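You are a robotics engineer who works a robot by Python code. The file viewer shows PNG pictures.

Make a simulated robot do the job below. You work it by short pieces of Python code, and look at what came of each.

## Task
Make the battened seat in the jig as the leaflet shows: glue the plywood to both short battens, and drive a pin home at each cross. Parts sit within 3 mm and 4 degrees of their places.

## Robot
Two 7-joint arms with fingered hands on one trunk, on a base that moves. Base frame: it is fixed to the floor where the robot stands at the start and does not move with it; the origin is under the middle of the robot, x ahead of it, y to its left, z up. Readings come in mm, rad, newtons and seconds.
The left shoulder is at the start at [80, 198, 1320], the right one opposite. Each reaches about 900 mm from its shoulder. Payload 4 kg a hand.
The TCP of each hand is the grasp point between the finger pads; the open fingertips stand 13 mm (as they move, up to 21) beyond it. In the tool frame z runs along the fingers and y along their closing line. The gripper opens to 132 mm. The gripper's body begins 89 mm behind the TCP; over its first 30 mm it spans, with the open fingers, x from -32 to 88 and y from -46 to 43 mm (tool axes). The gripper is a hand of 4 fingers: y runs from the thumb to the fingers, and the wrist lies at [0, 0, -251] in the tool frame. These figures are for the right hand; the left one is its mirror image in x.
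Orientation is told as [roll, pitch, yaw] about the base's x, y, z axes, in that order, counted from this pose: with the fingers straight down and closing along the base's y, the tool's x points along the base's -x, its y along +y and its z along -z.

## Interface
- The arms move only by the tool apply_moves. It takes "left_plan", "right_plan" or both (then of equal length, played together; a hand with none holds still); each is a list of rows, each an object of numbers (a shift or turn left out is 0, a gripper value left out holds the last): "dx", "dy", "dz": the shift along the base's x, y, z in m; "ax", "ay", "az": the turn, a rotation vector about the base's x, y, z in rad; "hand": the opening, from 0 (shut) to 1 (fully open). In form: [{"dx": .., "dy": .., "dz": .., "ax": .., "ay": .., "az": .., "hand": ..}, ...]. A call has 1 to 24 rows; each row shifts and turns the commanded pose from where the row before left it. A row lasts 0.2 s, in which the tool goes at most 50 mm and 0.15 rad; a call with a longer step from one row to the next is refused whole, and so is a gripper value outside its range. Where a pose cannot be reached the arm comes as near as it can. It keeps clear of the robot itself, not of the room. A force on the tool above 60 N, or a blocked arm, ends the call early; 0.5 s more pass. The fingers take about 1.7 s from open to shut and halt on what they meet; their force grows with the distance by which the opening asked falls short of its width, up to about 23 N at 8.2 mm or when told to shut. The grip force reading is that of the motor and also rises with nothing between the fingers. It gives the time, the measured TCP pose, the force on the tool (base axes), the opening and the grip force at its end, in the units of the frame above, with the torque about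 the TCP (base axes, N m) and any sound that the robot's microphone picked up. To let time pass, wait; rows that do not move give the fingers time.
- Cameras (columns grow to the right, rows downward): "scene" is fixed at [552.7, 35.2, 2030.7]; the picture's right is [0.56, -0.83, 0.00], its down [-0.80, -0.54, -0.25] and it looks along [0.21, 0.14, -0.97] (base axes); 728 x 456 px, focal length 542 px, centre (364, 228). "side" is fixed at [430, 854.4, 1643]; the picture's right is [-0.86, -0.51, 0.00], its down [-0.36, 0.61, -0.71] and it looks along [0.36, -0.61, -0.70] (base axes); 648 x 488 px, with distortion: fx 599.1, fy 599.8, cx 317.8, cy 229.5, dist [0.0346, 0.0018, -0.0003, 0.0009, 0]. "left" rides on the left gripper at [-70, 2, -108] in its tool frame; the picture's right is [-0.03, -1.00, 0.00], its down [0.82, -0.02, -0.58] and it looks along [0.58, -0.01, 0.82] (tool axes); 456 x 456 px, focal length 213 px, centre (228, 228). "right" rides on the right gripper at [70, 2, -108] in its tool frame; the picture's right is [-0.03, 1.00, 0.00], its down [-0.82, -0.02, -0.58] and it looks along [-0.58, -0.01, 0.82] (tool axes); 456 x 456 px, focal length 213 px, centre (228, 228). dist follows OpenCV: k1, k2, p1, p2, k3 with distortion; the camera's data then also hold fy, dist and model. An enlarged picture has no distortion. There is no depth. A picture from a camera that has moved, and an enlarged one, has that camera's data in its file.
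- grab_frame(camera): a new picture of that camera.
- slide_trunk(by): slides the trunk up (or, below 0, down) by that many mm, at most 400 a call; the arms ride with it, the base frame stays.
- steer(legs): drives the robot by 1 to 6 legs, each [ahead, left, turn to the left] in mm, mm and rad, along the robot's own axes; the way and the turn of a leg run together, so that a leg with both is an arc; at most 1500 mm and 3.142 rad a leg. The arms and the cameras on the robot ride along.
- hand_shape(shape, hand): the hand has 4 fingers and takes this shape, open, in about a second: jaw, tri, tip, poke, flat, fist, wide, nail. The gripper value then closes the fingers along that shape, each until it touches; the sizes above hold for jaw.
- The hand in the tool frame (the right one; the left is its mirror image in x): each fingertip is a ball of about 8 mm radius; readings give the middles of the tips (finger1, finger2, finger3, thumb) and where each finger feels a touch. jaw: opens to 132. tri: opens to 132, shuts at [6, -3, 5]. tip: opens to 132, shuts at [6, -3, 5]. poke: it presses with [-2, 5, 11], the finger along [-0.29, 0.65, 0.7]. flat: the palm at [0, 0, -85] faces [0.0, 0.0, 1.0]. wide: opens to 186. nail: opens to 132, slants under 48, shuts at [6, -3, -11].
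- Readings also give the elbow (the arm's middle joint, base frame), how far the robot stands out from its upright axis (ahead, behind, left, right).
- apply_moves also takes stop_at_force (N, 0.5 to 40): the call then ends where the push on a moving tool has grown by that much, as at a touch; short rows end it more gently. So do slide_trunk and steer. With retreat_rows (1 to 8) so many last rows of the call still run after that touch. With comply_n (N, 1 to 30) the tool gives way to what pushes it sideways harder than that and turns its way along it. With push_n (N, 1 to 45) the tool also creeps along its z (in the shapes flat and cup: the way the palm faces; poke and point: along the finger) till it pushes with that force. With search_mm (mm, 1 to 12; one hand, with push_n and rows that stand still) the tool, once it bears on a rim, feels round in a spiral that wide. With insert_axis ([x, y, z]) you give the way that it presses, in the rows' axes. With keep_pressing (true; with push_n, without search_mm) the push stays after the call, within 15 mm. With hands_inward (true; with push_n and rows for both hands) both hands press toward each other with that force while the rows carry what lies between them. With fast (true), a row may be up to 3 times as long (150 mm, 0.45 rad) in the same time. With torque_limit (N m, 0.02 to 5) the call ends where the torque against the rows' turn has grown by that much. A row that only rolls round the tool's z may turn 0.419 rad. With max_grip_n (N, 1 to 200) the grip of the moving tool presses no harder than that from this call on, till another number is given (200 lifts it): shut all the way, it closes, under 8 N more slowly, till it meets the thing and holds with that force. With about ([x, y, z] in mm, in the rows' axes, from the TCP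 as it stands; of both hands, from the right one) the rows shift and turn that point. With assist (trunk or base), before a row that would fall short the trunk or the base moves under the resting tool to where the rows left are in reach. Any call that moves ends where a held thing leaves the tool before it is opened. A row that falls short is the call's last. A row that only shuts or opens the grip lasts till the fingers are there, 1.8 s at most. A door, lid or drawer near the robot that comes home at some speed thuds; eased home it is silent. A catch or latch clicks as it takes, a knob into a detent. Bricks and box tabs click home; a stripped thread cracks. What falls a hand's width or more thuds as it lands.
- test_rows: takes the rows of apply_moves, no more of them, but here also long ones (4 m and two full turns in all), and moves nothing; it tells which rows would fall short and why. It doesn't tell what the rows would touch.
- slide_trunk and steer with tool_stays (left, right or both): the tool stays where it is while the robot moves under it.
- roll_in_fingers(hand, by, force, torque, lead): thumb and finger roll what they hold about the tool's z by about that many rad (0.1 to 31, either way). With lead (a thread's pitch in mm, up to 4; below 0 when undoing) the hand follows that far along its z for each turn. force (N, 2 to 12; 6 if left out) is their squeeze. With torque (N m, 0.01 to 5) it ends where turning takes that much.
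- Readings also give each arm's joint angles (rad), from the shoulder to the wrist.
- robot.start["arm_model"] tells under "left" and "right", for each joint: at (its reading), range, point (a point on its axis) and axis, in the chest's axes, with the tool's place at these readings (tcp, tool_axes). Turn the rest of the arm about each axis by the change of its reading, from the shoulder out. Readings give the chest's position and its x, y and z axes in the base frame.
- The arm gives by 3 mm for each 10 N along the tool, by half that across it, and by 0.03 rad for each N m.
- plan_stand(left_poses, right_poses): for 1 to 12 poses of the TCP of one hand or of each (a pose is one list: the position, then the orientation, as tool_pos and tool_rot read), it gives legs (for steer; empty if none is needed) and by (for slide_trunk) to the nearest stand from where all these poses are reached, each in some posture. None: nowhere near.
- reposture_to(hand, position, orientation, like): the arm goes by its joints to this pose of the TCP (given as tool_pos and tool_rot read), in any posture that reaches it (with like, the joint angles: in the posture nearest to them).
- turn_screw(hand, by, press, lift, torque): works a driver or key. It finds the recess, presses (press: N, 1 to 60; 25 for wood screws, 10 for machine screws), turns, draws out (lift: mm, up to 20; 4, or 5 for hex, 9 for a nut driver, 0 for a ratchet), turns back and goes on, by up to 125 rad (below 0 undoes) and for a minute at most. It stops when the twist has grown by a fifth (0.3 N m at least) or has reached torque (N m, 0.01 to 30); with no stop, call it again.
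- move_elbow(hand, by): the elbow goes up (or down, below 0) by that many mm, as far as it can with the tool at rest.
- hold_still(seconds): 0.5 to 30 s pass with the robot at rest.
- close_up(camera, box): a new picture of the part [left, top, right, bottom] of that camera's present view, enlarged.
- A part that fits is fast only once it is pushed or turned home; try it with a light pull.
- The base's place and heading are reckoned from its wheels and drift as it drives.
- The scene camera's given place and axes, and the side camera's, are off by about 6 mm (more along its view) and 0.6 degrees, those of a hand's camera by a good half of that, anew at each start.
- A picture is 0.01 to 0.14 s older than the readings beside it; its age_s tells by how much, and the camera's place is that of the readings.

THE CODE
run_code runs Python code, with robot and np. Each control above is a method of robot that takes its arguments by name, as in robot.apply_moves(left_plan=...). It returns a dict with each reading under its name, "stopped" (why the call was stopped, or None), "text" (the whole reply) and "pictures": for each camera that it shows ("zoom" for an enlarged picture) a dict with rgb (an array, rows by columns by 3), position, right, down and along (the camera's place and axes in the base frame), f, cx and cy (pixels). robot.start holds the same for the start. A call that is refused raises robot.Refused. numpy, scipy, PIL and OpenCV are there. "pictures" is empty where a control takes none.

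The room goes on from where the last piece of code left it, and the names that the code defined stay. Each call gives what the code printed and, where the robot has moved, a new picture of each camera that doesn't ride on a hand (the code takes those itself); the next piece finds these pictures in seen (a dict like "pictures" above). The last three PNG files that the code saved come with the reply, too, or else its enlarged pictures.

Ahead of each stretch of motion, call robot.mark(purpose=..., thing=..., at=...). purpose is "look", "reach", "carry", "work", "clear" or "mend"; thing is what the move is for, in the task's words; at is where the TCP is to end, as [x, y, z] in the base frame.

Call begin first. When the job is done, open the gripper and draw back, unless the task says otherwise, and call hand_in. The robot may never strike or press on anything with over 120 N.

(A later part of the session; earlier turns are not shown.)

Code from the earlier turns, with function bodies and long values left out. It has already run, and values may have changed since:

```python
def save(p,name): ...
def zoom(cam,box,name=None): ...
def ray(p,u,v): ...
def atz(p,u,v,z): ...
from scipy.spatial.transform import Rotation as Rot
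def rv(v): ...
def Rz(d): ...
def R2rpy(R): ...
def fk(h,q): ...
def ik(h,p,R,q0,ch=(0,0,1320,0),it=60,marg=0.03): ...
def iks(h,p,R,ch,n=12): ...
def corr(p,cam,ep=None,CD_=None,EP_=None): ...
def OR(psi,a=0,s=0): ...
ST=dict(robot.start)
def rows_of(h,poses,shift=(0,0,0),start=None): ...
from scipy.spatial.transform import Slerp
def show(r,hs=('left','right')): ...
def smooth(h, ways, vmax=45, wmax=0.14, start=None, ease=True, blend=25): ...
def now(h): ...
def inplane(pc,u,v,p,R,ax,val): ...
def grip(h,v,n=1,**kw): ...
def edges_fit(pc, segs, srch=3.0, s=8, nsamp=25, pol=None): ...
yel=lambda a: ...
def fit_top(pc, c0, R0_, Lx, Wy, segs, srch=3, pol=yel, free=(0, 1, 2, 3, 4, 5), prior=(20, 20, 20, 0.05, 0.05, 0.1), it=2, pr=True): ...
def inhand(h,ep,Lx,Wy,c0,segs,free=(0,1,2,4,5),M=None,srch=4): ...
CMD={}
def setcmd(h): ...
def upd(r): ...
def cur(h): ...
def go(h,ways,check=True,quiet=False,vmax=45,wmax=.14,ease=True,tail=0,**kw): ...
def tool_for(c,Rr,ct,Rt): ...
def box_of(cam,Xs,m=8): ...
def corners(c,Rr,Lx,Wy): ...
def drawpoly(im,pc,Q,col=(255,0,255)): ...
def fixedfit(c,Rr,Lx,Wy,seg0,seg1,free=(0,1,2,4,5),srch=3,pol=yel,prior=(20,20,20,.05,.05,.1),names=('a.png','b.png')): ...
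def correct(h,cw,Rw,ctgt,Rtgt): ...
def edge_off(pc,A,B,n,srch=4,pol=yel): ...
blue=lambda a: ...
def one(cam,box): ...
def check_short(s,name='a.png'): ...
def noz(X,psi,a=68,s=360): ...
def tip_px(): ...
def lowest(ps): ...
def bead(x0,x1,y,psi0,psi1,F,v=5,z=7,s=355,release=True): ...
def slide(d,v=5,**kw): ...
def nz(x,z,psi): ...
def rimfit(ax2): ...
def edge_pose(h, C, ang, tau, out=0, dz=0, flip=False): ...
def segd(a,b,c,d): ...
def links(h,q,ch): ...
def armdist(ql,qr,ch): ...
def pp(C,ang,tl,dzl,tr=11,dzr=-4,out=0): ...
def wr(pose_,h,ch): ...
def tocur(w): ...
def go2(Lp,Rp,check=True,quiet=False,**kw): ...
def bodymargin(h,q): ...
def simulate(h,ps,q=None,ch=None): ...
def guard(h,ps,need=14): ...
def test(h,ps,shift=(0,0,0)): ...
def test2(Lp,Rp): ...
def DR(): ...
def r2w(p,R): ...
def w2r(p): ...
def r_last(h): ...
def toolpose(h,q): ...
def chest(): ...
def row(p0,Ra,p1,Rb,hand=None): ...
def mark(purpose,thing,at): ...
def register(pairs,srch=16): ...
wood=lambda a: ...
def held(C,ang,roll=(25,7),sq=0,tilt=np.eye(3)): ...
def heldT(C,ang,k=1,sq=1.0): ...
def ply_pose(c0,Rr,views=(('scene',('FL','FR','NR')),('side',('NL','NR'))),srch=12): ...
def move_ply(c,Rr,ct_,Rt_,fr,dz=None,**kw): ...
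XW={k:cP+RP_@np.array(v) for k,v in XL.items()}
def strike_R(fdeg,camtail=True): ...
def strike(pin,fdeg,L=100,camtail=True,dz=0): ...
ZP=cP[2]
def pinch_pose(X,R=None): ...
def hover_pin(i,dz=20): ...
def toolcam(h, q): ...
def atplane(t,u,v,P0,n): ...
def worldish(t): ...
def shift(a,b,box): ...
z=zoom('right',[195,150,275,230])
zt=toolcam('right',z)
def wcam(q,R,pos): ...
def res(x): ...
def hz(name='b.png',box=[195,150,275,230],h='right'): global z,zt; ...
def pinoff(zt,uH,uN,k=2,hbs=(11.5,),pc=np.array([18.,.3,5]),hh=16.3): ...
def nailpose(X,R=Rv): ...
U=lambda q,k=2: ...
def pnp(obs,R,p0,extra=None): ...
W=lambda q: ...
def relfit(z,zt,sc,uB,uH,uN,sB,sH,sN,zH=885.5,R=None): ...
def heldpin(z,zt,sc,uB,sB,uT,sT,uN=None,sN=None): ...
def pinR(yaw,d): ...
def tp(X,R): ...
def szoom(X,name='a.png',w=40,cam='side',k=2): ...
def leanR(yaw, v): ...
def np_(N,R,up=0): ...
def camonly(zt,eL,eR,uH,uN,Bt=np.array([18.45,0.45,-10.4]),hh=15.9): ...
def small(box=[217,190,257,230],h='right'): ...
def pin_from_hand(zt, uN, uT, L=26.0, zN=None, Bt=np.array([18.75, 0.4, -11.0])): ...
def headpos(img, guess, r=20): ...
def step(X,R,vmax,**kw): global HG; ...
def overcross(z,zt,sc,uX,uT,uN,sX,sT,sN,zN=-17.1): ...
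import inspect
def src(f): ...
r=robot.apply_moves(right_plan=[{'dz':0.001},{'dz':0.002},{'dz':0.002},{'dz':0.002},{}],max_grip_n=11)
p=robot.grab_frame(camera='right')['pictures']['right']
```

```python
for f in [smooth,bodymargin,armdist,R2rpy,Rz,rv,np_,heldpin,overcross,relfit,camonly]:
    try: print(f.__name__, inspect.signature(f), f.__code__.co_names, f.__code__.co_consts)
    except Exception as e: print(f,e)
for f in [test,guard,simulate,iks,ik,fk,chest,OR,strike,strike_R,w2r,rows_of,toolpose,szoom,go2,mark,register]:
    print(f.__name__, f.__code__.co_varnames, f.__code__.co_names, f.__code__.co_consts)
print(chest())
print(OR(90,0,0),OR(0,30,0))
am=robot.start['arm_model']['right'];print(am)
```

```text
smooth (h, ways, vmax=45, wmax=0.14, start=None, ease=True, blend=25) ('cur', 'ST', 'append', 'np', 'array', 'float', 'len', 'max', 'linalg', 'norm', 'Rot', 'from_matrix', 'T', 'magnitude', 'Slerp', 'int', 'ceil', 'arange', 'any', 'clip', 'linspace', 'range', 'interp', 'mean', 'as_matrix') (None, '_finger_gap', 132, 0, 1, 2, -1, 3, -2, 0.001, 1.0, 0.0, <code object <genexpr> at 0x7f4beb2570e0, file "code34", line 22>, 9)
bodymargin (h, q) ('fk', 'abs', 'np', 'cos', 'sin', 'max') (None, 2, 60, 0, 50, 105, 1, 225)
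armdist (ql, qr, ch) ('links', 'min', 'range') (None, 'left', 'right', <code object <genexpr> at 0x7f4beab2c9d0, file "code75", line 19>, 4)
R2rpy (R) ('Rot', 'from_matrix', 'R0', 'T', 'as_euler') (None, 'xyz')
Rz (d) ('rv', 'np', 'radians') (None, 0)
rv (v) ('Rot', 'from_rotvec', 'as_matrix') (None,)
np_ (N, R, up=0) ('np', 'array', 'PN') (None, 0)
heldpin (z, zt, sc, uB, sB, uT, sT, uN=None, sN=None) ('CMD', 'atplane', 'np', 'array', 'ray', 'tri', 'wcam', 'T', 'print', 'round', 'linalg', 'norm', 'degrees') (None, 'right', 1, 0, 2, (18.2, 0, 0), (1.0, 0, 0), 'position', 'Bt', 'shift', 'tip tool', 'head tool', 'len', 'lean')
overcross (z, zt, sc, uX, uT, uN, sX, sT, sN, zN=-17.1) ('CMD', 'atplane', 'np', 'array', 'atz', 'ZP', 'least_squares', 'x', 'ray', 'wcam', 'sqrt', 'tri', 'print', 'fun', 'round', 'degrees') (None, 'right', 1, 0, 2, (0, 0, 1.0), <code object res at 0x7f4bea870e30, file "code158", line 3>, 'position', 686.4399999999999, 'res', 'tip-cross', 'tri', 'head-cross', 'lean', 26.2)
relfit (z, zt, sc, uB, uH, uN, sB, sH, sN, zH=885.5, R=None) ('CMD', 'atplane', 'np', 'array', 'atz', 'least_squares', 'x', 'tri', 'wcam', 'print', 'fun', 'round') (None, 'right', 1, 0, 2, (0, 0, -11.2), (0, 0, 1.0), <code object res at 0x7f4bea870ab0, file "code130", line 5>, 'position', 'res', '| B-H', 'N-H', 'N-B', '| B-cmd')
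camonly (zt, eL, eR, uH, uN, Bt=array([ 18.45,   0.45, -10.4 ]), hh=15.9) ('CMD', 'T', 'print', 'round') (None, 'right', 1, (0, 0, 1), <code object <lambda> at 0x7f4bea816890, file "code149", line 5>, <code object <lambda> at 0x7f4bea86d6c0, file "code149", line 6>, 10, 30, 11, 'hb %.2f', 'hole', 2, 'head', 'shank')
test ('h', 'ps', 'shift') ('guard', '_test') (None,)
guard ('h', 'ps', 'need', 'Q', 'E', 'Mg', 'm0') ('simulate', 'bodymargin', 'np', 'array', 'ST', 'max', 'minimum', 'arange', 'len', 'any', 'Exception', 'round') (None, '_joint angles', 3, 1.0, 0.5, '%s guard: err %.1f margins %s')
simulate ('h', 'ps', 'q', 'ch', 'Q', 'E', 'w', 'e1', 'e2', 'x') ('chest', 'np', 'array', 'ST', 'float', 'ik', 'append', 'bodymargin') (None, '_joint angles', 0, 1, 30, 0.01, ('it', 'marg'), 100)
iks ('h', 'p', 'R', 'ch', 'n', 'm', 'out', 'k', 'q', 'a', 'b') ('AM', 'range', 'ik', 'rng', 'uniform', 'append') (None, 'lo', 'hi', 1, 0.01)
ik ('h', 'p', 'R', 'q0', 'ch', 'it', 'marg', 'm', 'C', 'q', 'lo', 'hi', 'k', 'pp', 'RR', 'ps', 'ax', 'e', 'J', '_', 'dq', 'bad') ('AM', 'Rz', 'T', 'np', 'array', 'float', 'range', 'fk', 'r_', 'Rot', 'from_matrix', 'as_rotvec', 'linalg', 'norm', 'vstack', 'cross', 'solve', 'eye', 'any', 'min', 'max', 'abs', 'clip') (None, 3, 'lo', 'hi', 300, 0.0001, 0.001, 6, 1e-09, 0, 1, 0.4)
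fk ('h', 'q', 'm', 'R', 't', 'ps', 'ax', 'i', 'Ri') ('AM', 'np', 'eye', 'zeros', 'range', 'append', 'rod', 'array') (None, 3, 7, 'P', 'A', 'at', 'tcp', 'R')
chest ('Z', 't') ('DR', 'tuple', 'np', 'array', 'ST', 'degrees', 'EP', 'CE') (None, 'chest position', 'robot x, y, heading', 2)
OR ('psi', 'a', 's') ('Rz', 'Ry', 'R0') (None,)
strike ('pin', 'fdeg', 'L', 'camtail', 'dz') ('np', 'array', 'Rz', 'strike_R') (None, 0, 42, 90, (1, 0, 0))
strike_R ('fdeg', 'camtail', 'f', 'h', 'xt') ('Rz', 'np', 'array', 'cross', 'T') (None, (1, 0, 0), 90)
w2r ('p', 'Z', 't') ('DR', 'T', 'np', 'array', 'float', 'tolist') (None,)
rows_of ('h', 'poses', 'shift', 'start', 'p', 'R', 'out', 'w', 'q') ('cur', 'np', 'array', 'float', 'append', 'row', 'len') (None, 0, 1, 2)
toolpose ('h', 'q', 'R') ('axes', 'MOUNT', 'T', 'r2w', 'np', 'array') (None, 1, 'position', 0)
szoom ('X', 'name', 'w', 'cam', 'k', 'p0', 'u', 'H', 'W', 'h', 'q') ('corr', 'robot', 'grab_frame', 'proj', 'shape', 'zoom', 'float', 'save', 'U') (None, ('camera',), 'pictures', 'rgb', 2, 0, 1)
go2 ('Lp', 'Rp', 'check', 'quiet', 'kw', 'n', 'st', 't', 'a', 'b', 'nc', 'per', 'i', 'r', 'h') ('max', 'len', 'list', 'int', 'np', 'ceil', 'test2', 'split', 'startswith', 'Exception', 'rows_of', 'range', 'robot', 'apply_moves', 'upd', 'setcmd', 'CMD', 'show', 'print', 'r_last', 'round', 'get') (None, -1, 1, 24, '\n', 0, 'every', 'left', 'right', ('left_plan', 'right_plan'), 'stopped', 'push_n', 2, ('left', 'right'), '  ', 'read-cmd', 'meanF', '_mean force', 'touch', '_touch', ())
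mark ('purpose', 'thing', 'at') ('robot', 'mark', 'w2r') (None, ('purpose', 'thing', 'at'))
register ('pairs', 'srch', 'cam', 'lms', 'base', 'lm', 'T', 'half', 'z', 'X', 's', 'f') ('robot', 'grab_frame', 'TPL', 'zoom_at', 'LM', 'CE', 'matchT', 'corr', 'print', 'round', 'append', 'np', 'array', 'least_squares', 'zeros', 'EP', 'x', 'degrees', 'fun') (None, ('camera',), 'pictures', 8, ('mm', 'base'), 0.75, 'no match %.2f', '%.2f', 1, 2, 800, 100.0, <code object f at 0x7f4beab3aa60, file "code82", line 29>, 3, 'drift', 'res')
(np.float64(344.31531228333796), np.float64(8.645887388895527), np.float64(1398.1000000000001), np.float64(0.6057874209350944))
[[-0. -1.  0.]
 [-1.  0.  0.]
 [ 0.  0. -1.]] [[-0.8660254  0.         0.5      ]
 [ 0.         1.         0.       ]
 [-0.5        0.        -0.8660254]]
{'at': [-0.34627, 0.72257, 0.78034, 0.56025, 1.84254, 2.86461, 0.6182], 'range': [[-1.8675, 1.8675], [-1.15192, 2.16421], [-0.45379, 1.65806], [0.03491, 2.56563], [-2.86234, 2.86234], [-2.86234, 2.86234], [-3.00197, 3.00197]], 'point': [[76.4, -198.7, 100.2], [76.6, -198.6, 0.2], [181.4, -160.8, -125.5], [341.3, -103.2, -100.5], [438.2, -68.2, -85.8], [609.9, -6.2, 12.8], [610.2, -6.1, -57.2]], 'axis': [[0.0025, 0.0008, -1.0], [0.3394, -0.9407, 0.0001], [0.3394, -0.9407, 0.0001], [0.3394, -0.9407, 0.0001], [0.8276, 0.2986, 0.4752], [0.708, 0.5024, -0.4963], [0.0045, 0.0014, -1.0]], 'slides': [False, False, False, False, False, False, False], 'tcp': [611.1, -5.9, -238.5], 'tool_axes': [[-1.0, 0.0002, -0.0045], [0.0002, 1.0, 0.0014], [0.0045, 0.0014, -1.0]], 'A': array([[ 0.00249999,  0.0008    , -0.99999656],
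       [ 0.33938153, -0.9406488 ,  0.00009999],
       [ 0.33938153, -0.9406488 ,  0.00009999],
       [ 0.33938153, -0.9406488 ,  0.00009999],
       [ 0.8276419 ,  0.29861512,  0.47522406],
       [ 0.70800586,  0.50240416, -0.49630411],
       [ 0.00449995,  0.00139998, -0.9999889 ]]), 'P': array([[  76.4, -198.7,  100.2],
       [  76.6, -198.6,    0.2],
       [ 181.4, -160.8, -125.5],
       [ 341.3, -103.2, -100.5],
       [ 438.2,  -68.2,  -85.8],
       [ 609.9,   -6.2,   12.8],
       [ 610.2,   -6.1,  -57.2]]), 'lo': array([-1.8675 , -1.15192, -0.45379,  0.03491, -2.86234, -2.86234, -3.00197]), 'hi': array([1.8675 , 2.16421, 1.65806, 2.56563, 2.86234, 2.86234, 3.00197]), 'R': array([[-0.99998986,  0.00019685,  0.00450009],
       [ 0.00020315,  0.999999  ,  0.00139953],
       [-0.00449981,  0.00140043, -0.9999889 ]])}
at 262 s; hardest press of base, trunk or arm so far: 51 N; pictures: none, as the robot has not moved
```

```python
def HR(psi,el=0):
    p,e=np.radians(psi),np.radians(el)
    z=np.array([np.cos(p)*np.cos(e),np.sin(p)*np.cos(e),-np.sin(e)]);x=np.array([np.cos(p)*np.sin(e),np.sin(p)*np.sin(e),np.cos(e)])
    return np.array([x,np.cross(z,x),z]).T
PT=np.array([-37.3,0,-3.0])
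print(XW)
q0=np.array(ST['right_joint angles']);ch0=chest()
p0,R0_=CMD['right']
X={k:np.array([v[0],v[1],ZP]) for k,v in XW.items()} if isinstance(XW,dict) else None
print(X)
def path(pa,Ra,pb,Rb,n=14):
    s=Slerp([0,1],Rot.from_matrix([Ra,Rb]))
    return [(pa+(pb-pa)*t,s(t).as_matrix()) for t in np.linspace(0,1,n+1)[1:]]
Xc={'FL':np.array([888.2,195.4,ZP]),'FR':np.array([880.2,-4.4,ZP]),'NL':np.array([693.3,203.2,ZP]),'NR':np.array([685.3,3.3,ZP])}
for name,psis in [('FR',(90,75,60)),('NR',(90,60,30,0)),('NL',(0,-20,20))]:
  for psi in psis:
    for dz in (0,-100,-200,-300):
        ch=(ch0[0],ch0[1],ch0[2]+dz,ch0[3])
        R=HR(psi);p=Xc[name]-R@PT
        Q,E,M=simulate('right',path(p0,R0_,p0+[0,0,60],R0_,3)+path(p0+[0,0,60],R0_,p+[0,0,20],R)+[(p,R)],q0,ch)
        print(name,psi,dz,'err %.1f %.1f'%(max(E),E[-1]),'marg %.0f'%min(M),np.round(Q[-1],2))
```

```text
{'FL': array([888.15508727, 195.40080039, 913.79054828]), 'FR': array([880.17036044,  -4.43944079, 913.44105924]), 'NL': array([693.3107062 , 203.1863171 , 913.56055815]), 'NR': array([685.32597937,   3.34607592, 913.21106911])}
{'FL': array([888.15508727, 195.40080039, 913.50080869]), 'FR': array([880.17036044,  -4.43944079, 913.50080869]), 'NL': array([693.3107062 , 203.1863171 , 913.50080869]), 'NR': array([685.32597937,   3.34607592, 913.50080869])}
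FR 90 0 err 0.0 0.0 marg 98 [ 0.15  0.65  0.1   0.15  2.18 -2.07  0.03]
FR 90 -100 err 0.0 0.0 marg 95 [ 0.15  0.13  1.01  0.05  2.24 -2.1   0.34]
FR 90 -200 err 0.0 0.0 marg 95 [ 0.15 -0.07  1.27  0.3   2.29 -2.11  0.67]
FR 90 -300 err 26.0 0.0 marg 100 [ 0.15 -0.09  1.37  0.52  2.32 -2.11  0.95]
FR 75 0 err 0.0 0.0 marg 70 [ 0.15  0.05  0.75  0.23  2.18 -1.77  0.  ]
FR 75 -100 err 0.0 0.0 marg 52 [ 0.15 -0.27  1.19  0.39  2.14 -1.75  0.28]
FR 75 -200 err 0.0 0.0 marg 48 [ 0.15 -0.4   1.3   0.72  2.1  -1.74  0.6 ]
FR 75 -300 err 26.0 0.0 marg 59 [ 0.15 -0.34  1.28  1.02  2.07 -1.76  0.93]
FR 60 0 err 0.0 0.0 marg 39 [ 0.1  -0.29  0.89  0.5   2.17 -1.4  -0.1 ]
FR 60 -100 err 0.0 0.0 marg 19 [ 0.1  -0.55  1.18  0.76  2.03 -1.35  0.18]
FR 60 -200 err 0.0 0.0 marg 19 [ 0.1  -0.61  1.2   1.13  1.88 -1.35  0.54]
FR 60 -300 err 26.0 0.0 marg 35 [ 0.1  -0.51  1.16  1.41  1.76 -1.41  0.93]
NR 90 0 err 0.0 0.0 marg -1 [ 0.22 -0.62  1.27  0.32  2.21 -2.17  0.16]
NR 90 -100 err 0.0 0.0 marg -20 [ 0.22 -0.89  1.39  0.82  2.31 -2.22  0.53]
NR 90 -200 err 0.0 0.0 marg -21 [ 0.22 -0.93  1.3   1.3   2.39 -2.23  0.9 ]
NR 90 -300 err 34.1 0.0 marg 3 [ 0.22 -0.73  1.12  1.7   2.44 -2.19  1.29]
NR 60 0 err 0.0 0.0 marg -35 [ 0.18 -1.02  1.07  0.96  2.21 -1.51 -0.15]
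NR 60 -100 err 0.0 0.0 marg -36 [ 0.18 -1.1   0.88  1.58  2.06 -1.45  0.19]
NR 60 -200 err 0.0 0.0 marg -36 [ 0.18 -1.11  0.79  2.    1.94 -1.44  0.54]
NR 60 -300 err 29.0 0.0 marg -6 [ 0.17 -0.81  0.53  2.44  1.81 -1.51  1.06]
NR 30 0 err 0.0 0.0 marg 11 [-0.96 -0.53 -0.27  1.94  0.68  0.71  0.63]
NR 30 -100 err 0.0 0.0 marg 13 [-0.96 -0.84  0.1   2.14  1.09  0.55  0.23]
NR 30 -200 err 0.0 0.0 marg 7 [-0.96 -0.86  0.05  2.51 -1.17 -0.54  2.98]
NR 30 -300 err 26.0 0.0 marg 17 [-0.96 -1.12  0.55  2.55 -0.7  -0.69  2.54]
NR 0 0 err 144.8 144.8 marg 23 [-1.07 -0.33 -0.29  2.36 -0.89 -1.17  2.99]
NR 0 -100 err 110.8 110.8 marg 20 [-1.28 -0.17 -0.43  2.56 -0.87 -1.54  2.99]
NR 0 -200 err 50.6 50.6 marg 19 [-1.34 -0.32 -0.14  2.56 -0.88 -1.64  2.99]
NR 0 -300 err 26.0 0.0 marg 57 [-1.49 -0.42  0.28  2.45 -0.94 -1.84  2.99]
NL 0 0 err 124.0 124.0 marg 28 [-1.29  0.18 -0.44  2.   -0.83 -1.33  2.99]
NL 0 -100 err 133.5 133.5 marg 29 [-1.43  0.26 -0.38  2.19 -0.87 -1.68  2.99]
NL 0 -200 err 74.4 74.4 marg 36 [-1.47  0.39 -0.44  2.24 -0.91 -1.77  2.99]
NL 0 -300 err 26.0 12.2 marg 86 [-1.5   0.29  0.01  1.99 -0.94 -1.84  2.99]
NL -20 0 err 259.5 259.5 marg 34 [-1.39  0.32 -0.37  2.12 -0.85 -1.91  2.99]
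NL -20 -100 err 197.3 197.3 marg 31 [-1.43  0.17  0.08  1.91 -0.89 -1.99  2.99]
NL -20 -200 err 143.7 143.7 marg 48 [-1.46  0.35 -0.04  1.98 -0.95 -2.08  2.99]
NL -20 -300 err 58.1 58.1 marg 95 [-1.47  0.67 -0.44  2.07 -0.96 -2.07  2.99]
NL 20 0 err 116.7 116.7 marg 23 [-1.31  0.03 -0.36  2.08 -0.95 -1.08  2.99]
NL 20 -100 err 68.3 68.3 marg 30 [-1.38  0.08 -0.39  2.21 -0.94 -1.23  2.99]
NL 20 -200 err 13.1 13.1 marg 29 [-1.43 -0.05 -0.01  2.1  -0.94 -1.35  2.99]
NL 20 -300 err 26.0 0.0 marg 76 [-1.44 -0.2   0.5   1.96 -0.84 -1.44  2.81]
at 262 s; hardest press of base, trunk or arm so far: 51 N; pictures: none, as the robot has not moved
```

```python
def pinpath(tipA,Ra,tipB,Rb,n,bump=0,PTv=None):
    PTv=PT if PTv is None else PTv
    s=Slerp([0,1],Rot.from_matrix([Ra,Rb]));out=[]
    for k in range(1,n+1):
        t=k/n; u=t*t*(3-2*t)*0.6+0.4*t
        R=s(u).as_matrix(); tip=tipA+(tipB-tipA)*u+np.array([0,0,bump*np.sin(np.pi*min(1,t**0.8))])
        out.append((tip-R@PTv,R))
    return out
p0,Ra=CMD['right']
tipA=p0+Ra@PT;print(tipA)
Rb=HR(85,0)
tipB=np.array([880.2,-5.5,ZP+10])
ps=pinpath(tipA,Ra,tipB,Rb,18,bump=14)
for p,R in ps[::3]: print(p.round(1),(p+R@np.array([-54,0,-110])).round(0),(p+R@np.array([-35,0,-85])).round(0))
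rows=rows_of('right',ps);print(rows[0],rows[8])
print(test('right',ps))
```

```text
[878.50118533  -0.99854448 919.6623066 ]
[882.3  36.1 923.6] [ 876.  -25. 1030.] [ 878.   -4. 1006.]
[882.4  34.8 939.1] [ 875.  -47. 1030.] [ 877.  -22. 1011.]
[882.3  30.1 952.8] [ 872.  -75. 1015.] [ 875.  -45. 1005.]
[881.9  21.6 962.4] [871. -98. 987.] [874. -67. 987.]
[881.3  10.9 965.9] [ 870. -110.  952.] [873. -81. 962.]
[880.7   1.5 964. ] [ 871. -113.  921.] [873. -86. 938.]
{'dx': 4.235130065398942e-05, 'dy': -7.179845413462211e-05, 'dz': 0.005983967714458459, 'ax': 0.0423837120880383, 'ay': -0.0040737368992767664, 'az': 0.0002483006652845719} {'dx': -0.00014207065973383386, 'dy': -0.0028702043612976527, 'dz': 0.0032107128050862465, 'ax': 0.11070372560308513, 'ay': -0.010640357572737905, 'az': 0.0006485465138029739}
{'stopped': None, 'text': 'every row is in reach\nright fingertips at the last pose, as now bent (base frame): [[888.0, -11.0, 978.0], [889.0, -11.0, 942.0], [877.0, -10.0, 942.0], [877.0, -10.0, 978.0]]', 'every row is in reach': '', 'right fingertips at the last pose, as now bent (base frame)': [[888.0, -11.0, 978.0], [889.0, -11.0, 942.0], [877.0, -10.0, 942.0], [877.0, -10.0, 978.0]], 'pictures': {}}
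at 262 s; hardest press of base, trunk or arm so far: 51 N; pictures: scene, side
```

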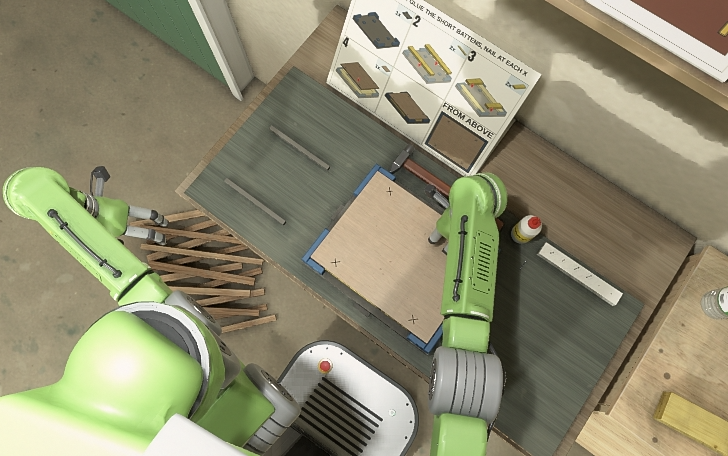

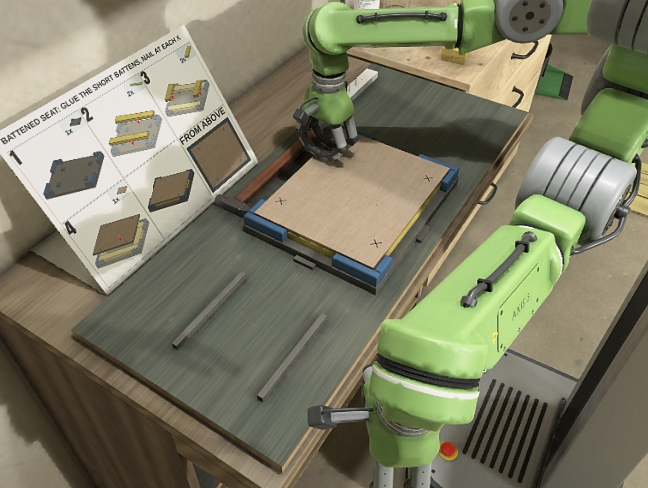

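```python
def run(h,ps,**kw):
    rows=rows_of(h,ps)
    r=None
    for i in range(0,len(rows),24):
        r=robot.apply_moves(**{h+'_plan':rows[i:i+24]},**kw);upd(r)
        if r['stopped']: break
    if r['stopped'] or 'push_n' in kw: setcmd(h)
    else: CMD[h]=(np.array(ps[-1][0],float),ps[-1][1])
    show(r,(h,));print(' tips',r[h+'_fingertips'],'touch',r.get(h+'_touch'),'meanF',r.get(h+'_mean force'))
    return r
mark('carry','pin to the far right cross',ps[-1][0])
r=run('right',ps+[ps[-1]])
hz('a.png',[195,220,305,330],'right')
szoom(np.array([880,-5,930.]),'b.png',w=40,cam='side')
szoom(np.array([880,-5,930.]),'c.png',w=40,cam='scene')
```

```text
t 266.5 stopped: None
  right [882.4, -0.1, 960.0] [ 62.6  89.8 -32.5] F [-0.2, -0.6, 0.4] T [0.01, -0.02, -0.02] gap 0.0 grip 11.3 q [0.154, 0.302, 0.565, 0.133, 2.189, -1.977, 0.073]
  >> right joints allow a turn about the tool's z of: [2.967, -3.142] | hardest press of base, trunk or arm so far: 51 N | stops so far: 2
 tips [[18.0, 5.2, -10.3], [-18.3, 6.2, -10.5], [-17.7, -5.6, -11.3], [18.1, -5.8, -10.7]] touch None meanF None
at 267 s; hardest press of base, trunk or arm so far: 51 N; pictures: scene, side, a.png, b.png, c.png
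```

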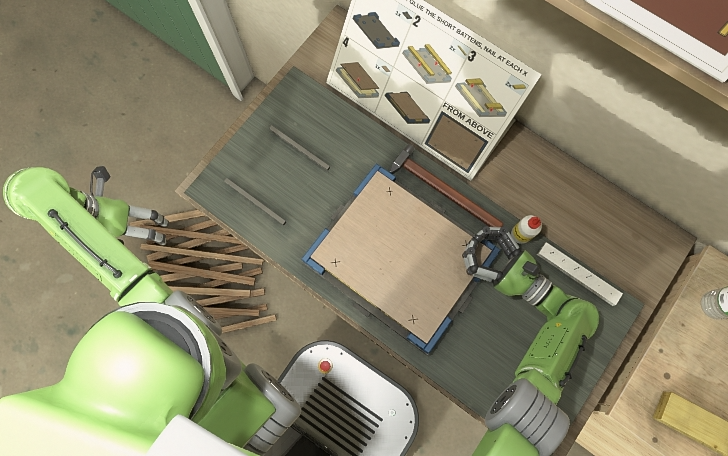

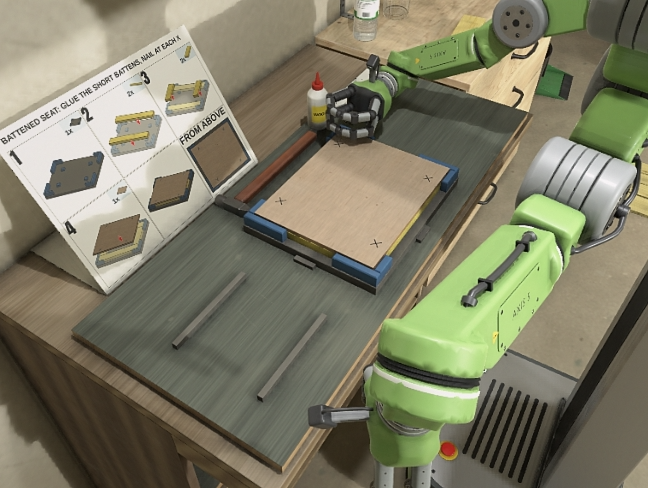

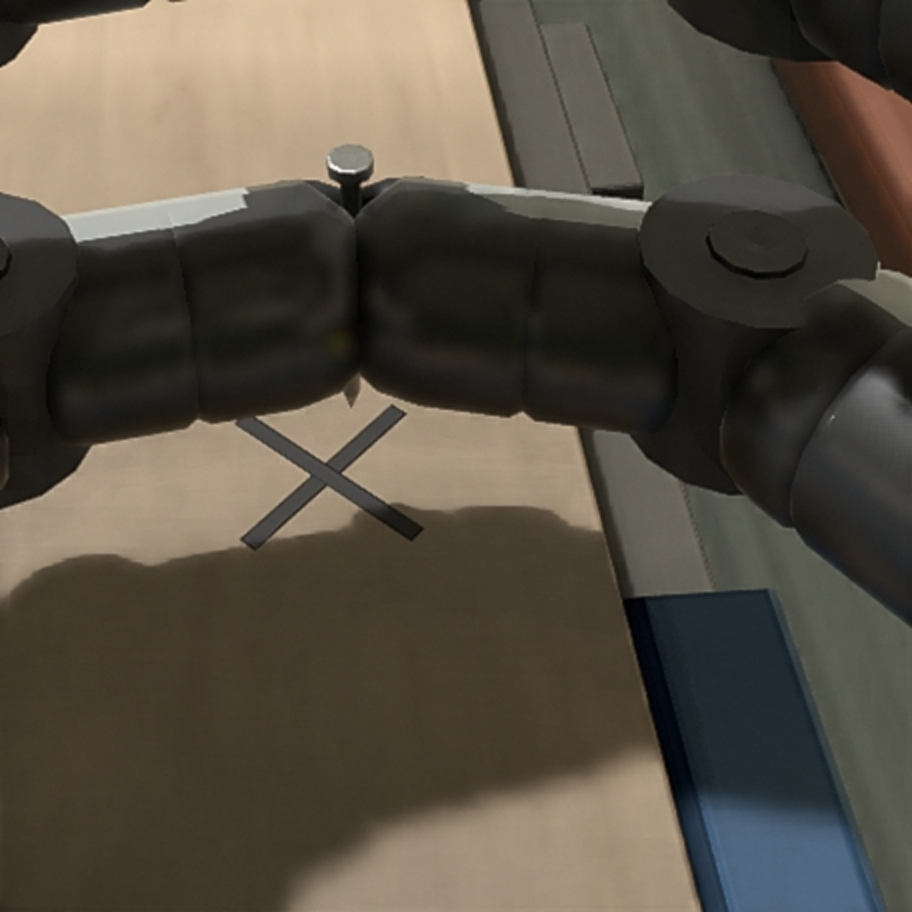

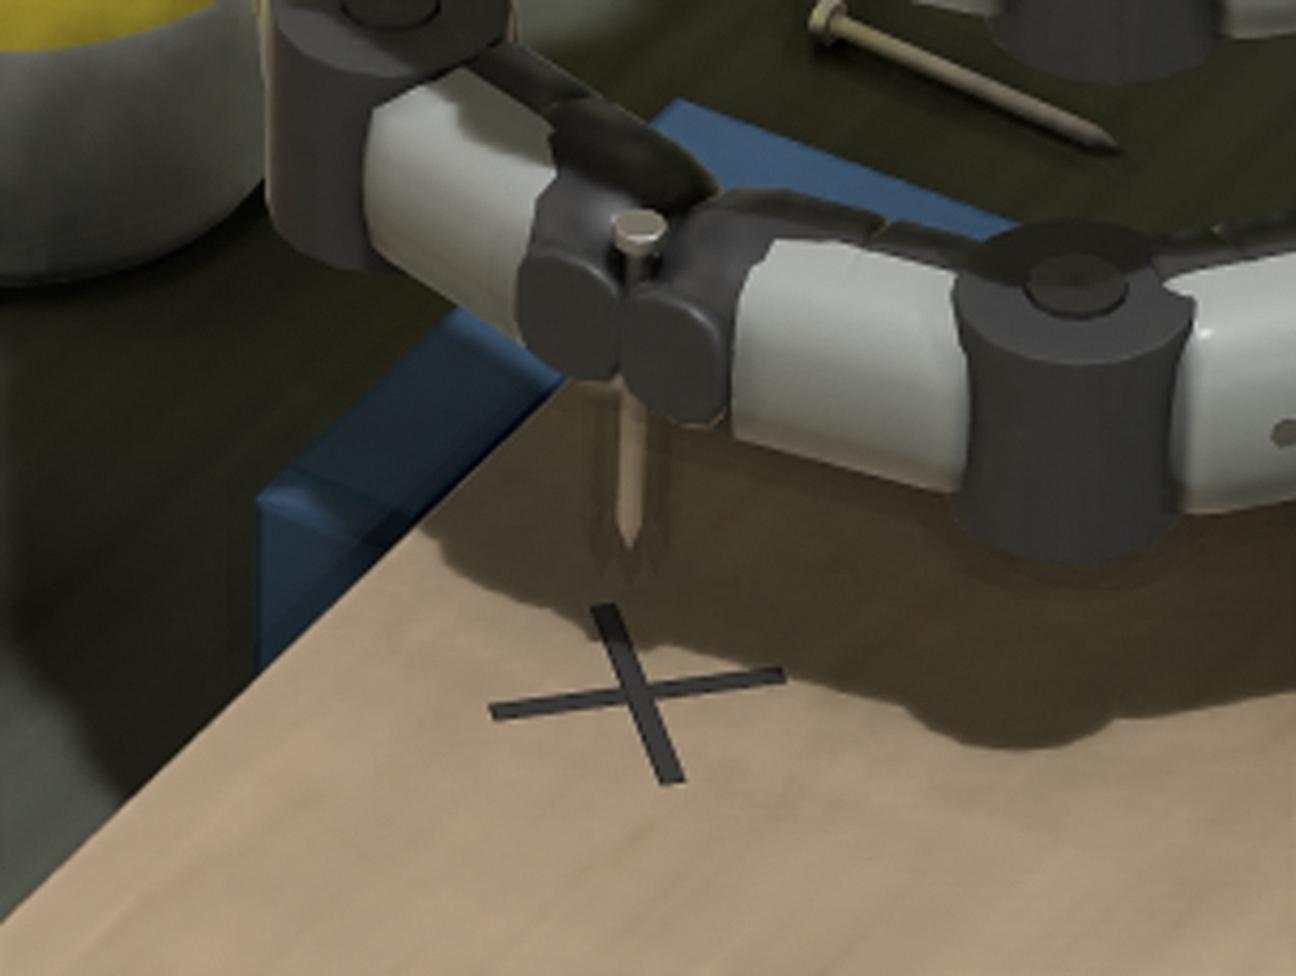

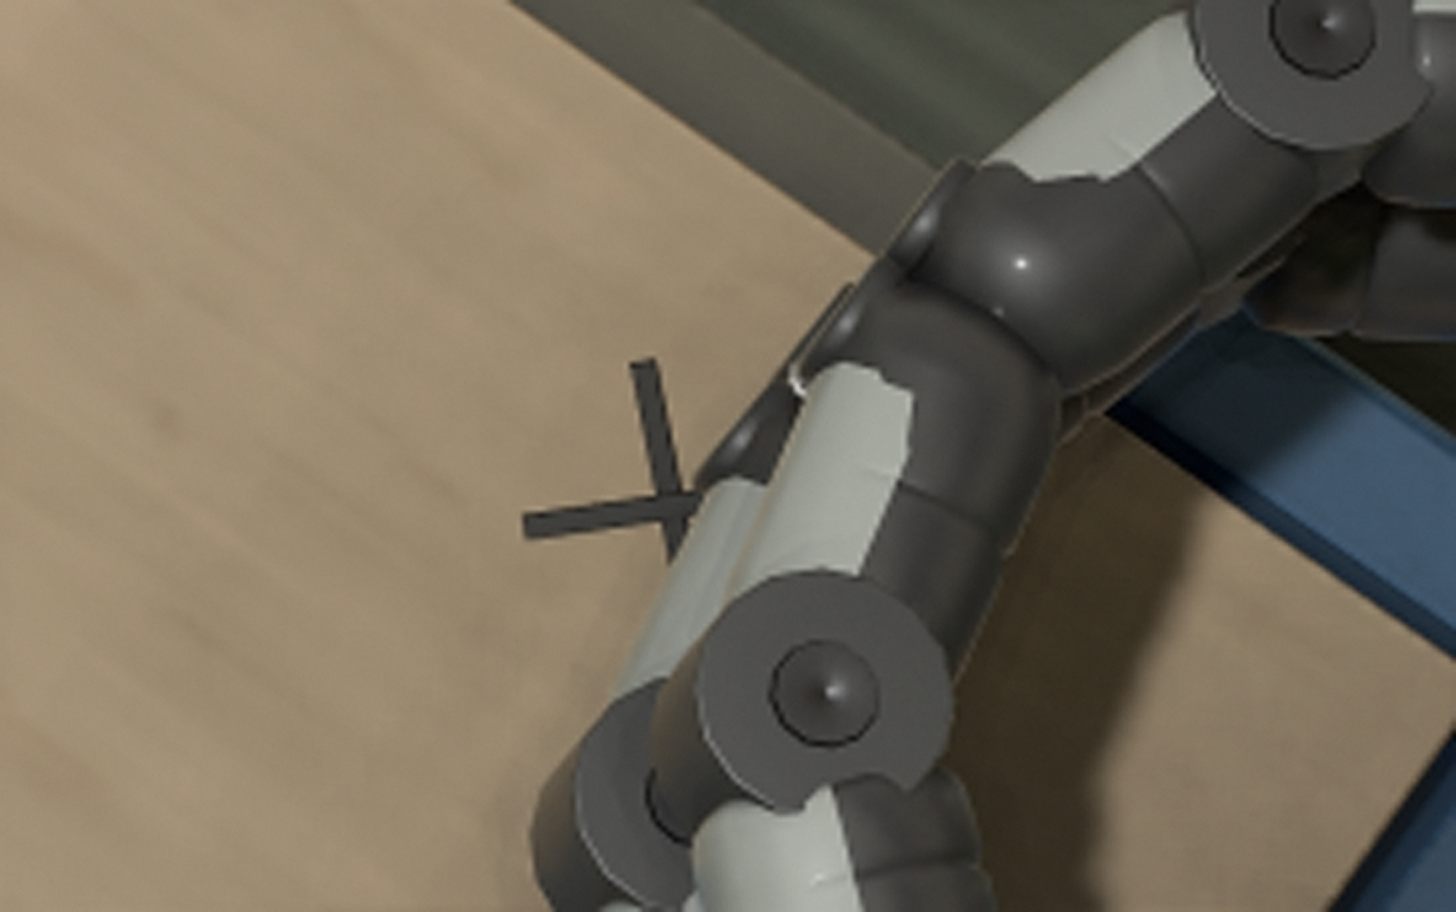

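```python
ps_=robot.grab_frame(camera='scene')['pictures']['scene'];pc=corr(ps_,'scene')
for uv in [(263,262),(145,240),(275,318),(215,335),(200,212),(170,300)]:
    print(uv,[atz(pc,*uv,z).round(0) for z in (0,200,400)])
print('bench',[atz(pc,*uv,868).round(0) for uv in [(176,190),(300,285),(540,455),(340,5)]])
print('base',[atz(pc,*uv,300).round(0) for uv in [(320,342),(410,390),(280,378)]])
q=zoom('scene',[100,150,400,400]);save(U(q,2),'a.png')
q=zoom('side',[300,200,648,488]);save(U(q,2),'b.png')
```

```text
(263, 262) [array([656., 570.,   0.]), array([645., 517., 200.]), array([635., 465., 400.])]
(145, 240) [array([469., 997.,   0.]), array([476., 902., 200.]), array([484., 808., 400.])]
(275, 318) [array([512., 406.,   0.]), array([516., 369., 200.]), array([519., 333., 400.])]
(215, 335) [array([337., 551.,   0.]), array([358., 501., 200.]), array([379., 450., 400.])]
(200, 212) [array([676., 892.,   0.]), array([663., 808., 200.]), array([651., 724., 400.])]
(170, 300) [array([344., 770.,   0.]), array([364., 698., 200.]), array([384., 626., 400.])]
bench [array([632., 603., 868.]), array([615., 245., 868.]), array([ 609., -354.,  868.]), array([1237.,  574.,  868.])]
base [array([537., 190., 300.]), array([ 575., -121.,  300.]), array([379., 229., 300.])]
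at 267 s; hardest press of base, trunk or arm so far: 51 N; pictures: a.png, b.png
```

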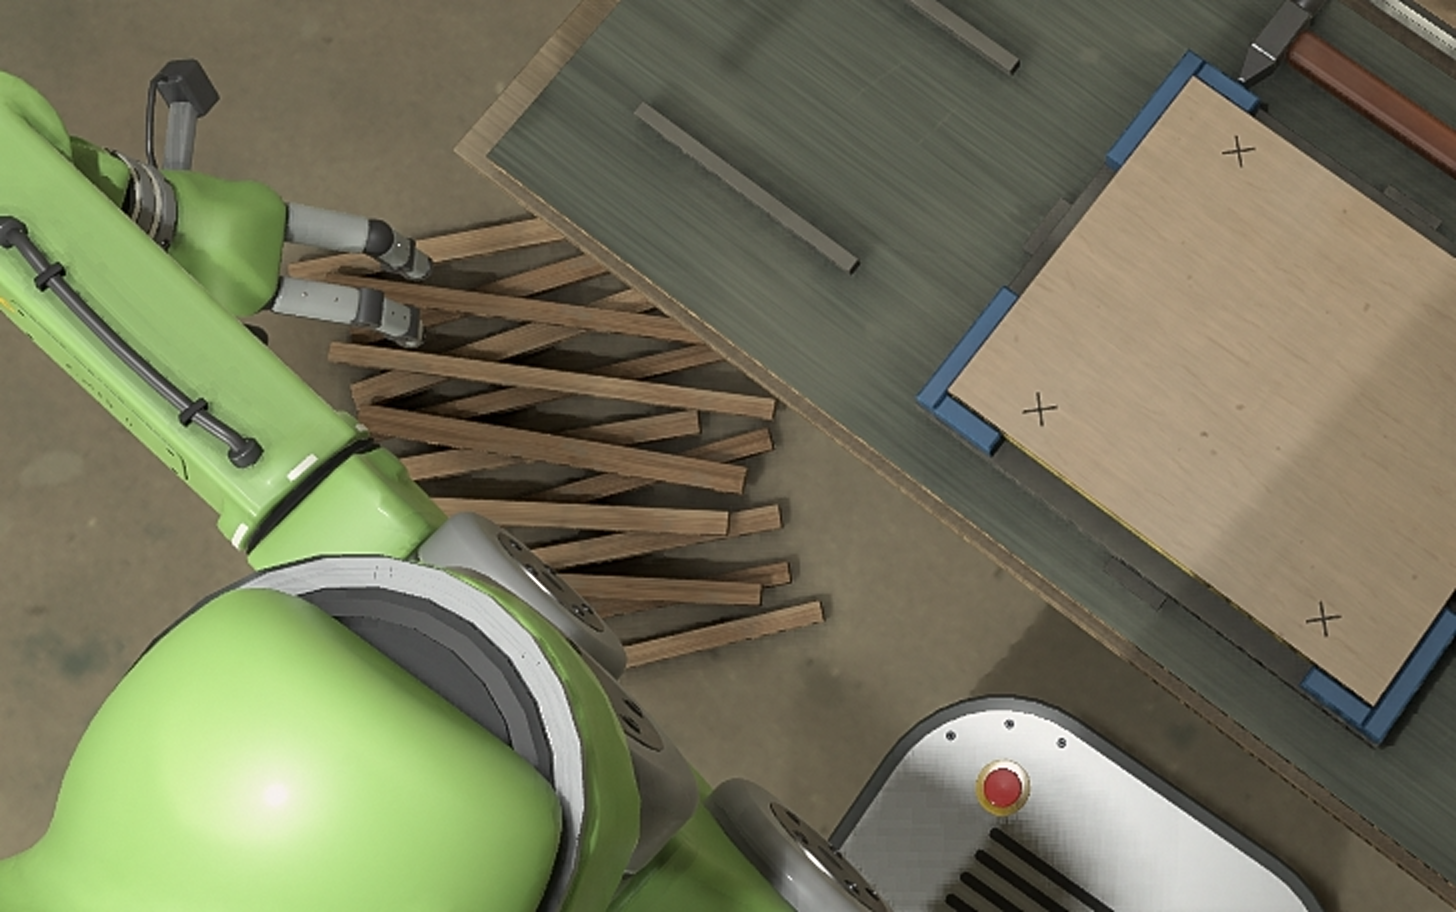

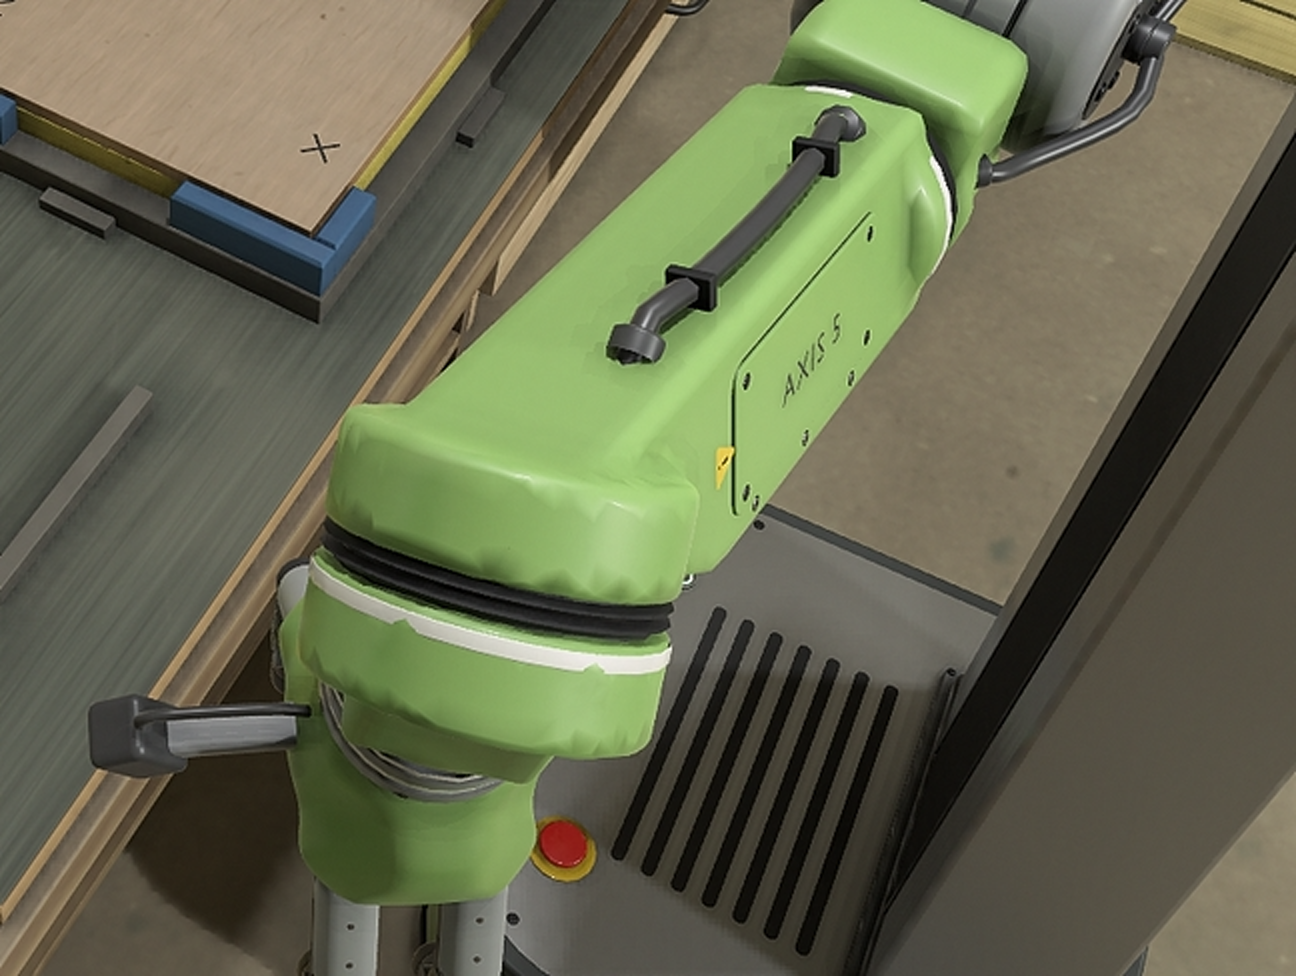

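```python
hz('a.png',[215,225,275,285],'right');zh=z;zth=zt
sq=szoom(np.array([880,-5,930.]),'b.png',w=25,cam='side')
print(type(sq), sq.keys() if isinstance(sq,dict) else sq)
print(zh['position'],sq['position'] if isinstance(sq,dict) else None)
print(ray(sq,100,100))
```

```text
<class 'dict'> dict_keys(['position', 'right', 'down', 'along', 'f', 'cx', 'cy', 'age_s', 'rgb'])
[ 873.7 -107.4 1031. ] [ 430.   854.4 1643. ]
(array([ 430. ,  854.4, 1643. ]), array([ 0.40602937, -0.70979338, -0.57561577]))
at 267 s; hardest press of base, trunk or arm so far: 51 N; pictures: a.png, b.png
```

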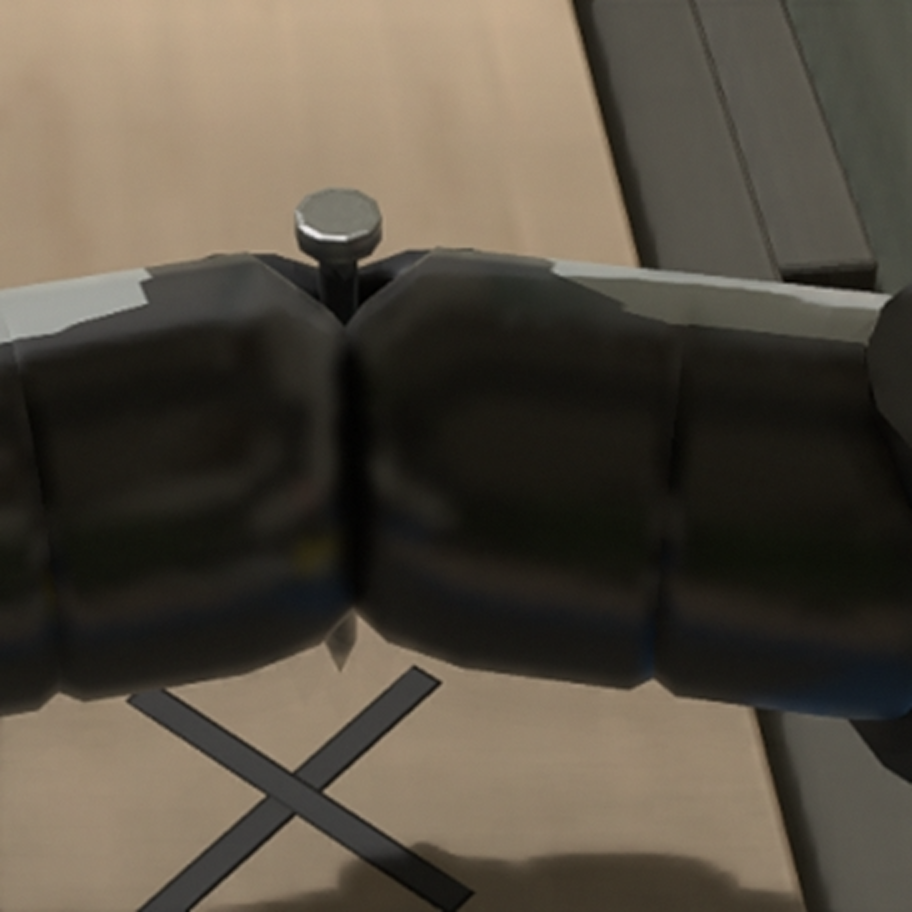

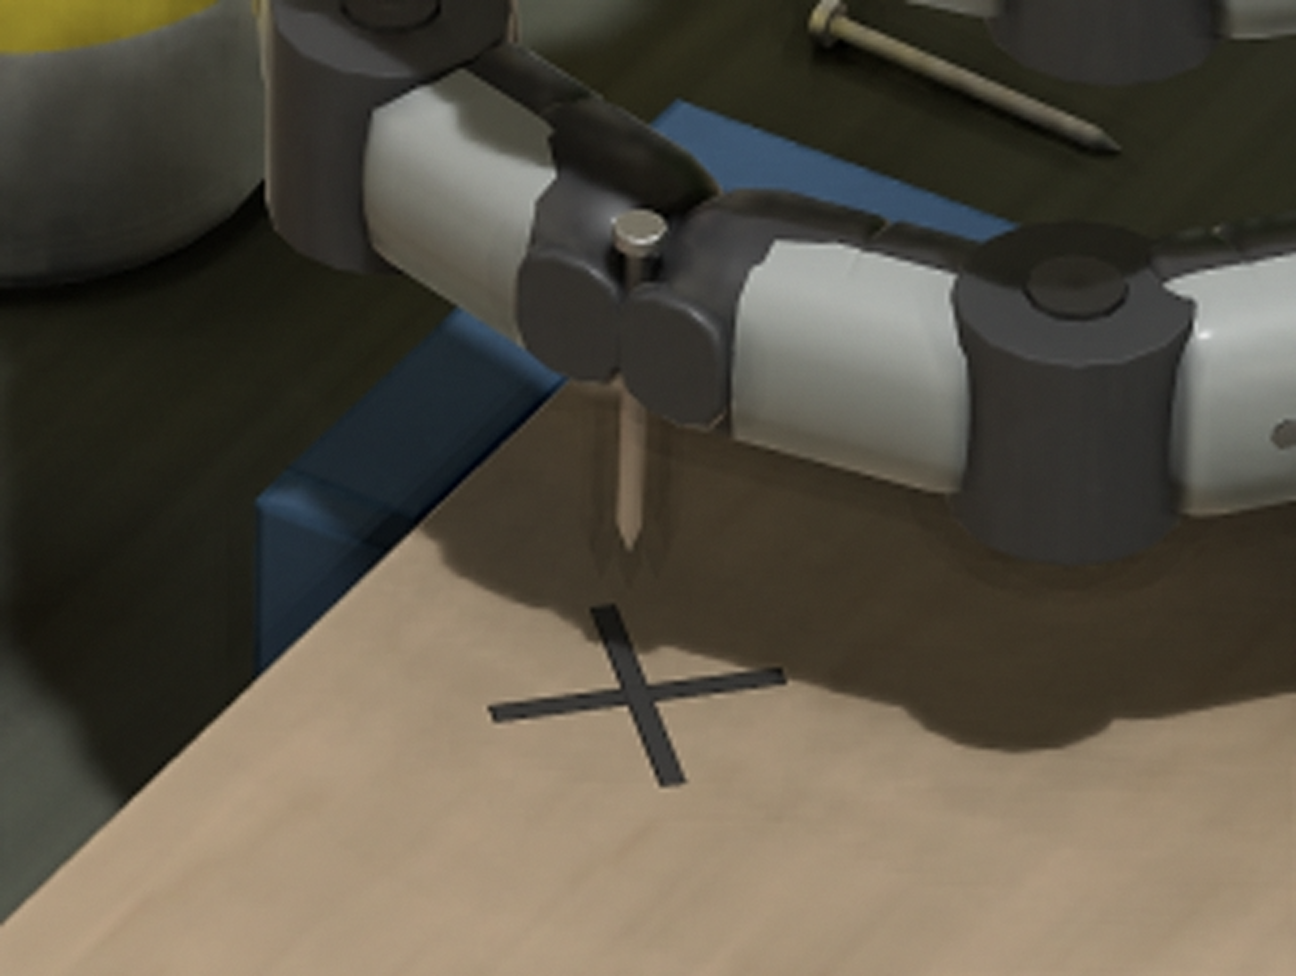

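```python
def rel(obs,X0,lab=''):
    # obs: list of (cam,(uX,vX),(u,v)) in 2x pixels; rays are shifted so that the cross ray meets X0
    A=np.zeros((3,3));b=np.zeros(3);L=[]
    for c,uX,u in obs:
        o,d=ray(c,uX[0]/2,uX[1]/2);d=d/np.linalg.norm(d)
        sh=(X0-o)-d*((X0-o)@d)
        o2,d2=ray(c,u[0]/2,u[1]/2);d2=d2/np.linalg.norm(d2);o2=o2+sh
        M=np.eye(3)-np.outer(d2,d2);A+=M;b+=M@o2;L.append((o2,M))
    P=np.linalg.solve(A,b)
    print(lab,'rel',(P-X0).round(2),'res',[round(float(np.linalg.norm(M@(P-o))),2) for o,M in L])
    return P-X0
hc=corr(zh,'right');sc_=corr(sq,'side')
tip=rel([(hc,(297,797),(340,672)),(sc_,(638,693),(629,553))],Xc['FR'],'tip')
hd=rel([(hc,(297,797),(338,214)),(sc_,(638,693),(639,226))],Xc['FR'],'head')
print(hd-tip,np.linalg.norm(hd-tip))
print(atz(hc,297/2,797/2,ZP),atz(sc_,319,346.5,ZP))
p,R=CMD['right'];print('tip in cmd tool frame',R.T@(Xc['FR']+tip-p),R.T@(Xc['FR']+hd-p))
```

```text
tip rel [ 1.84 -1.63  9.69] res [0.0, 0.0]
head rel [ 1.87 -1.87 35.63] res [0.05, 0.05]
[ 0.03446557 -0.24956955 25.93988126] 25.941104690541593
[880.41133962  -2.10484503 913.50080869] [880.07051214  -4.61704235 913.50080869]
tip in cmd tool frame [-37.61213019   1.87670858  -3.36293854] [-11.67224893   1.93279442  -3.60855453]
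at 267 s; hardest press of base, trunk or arm so far: 51 N; pictures: none, as the robot has not moved
```

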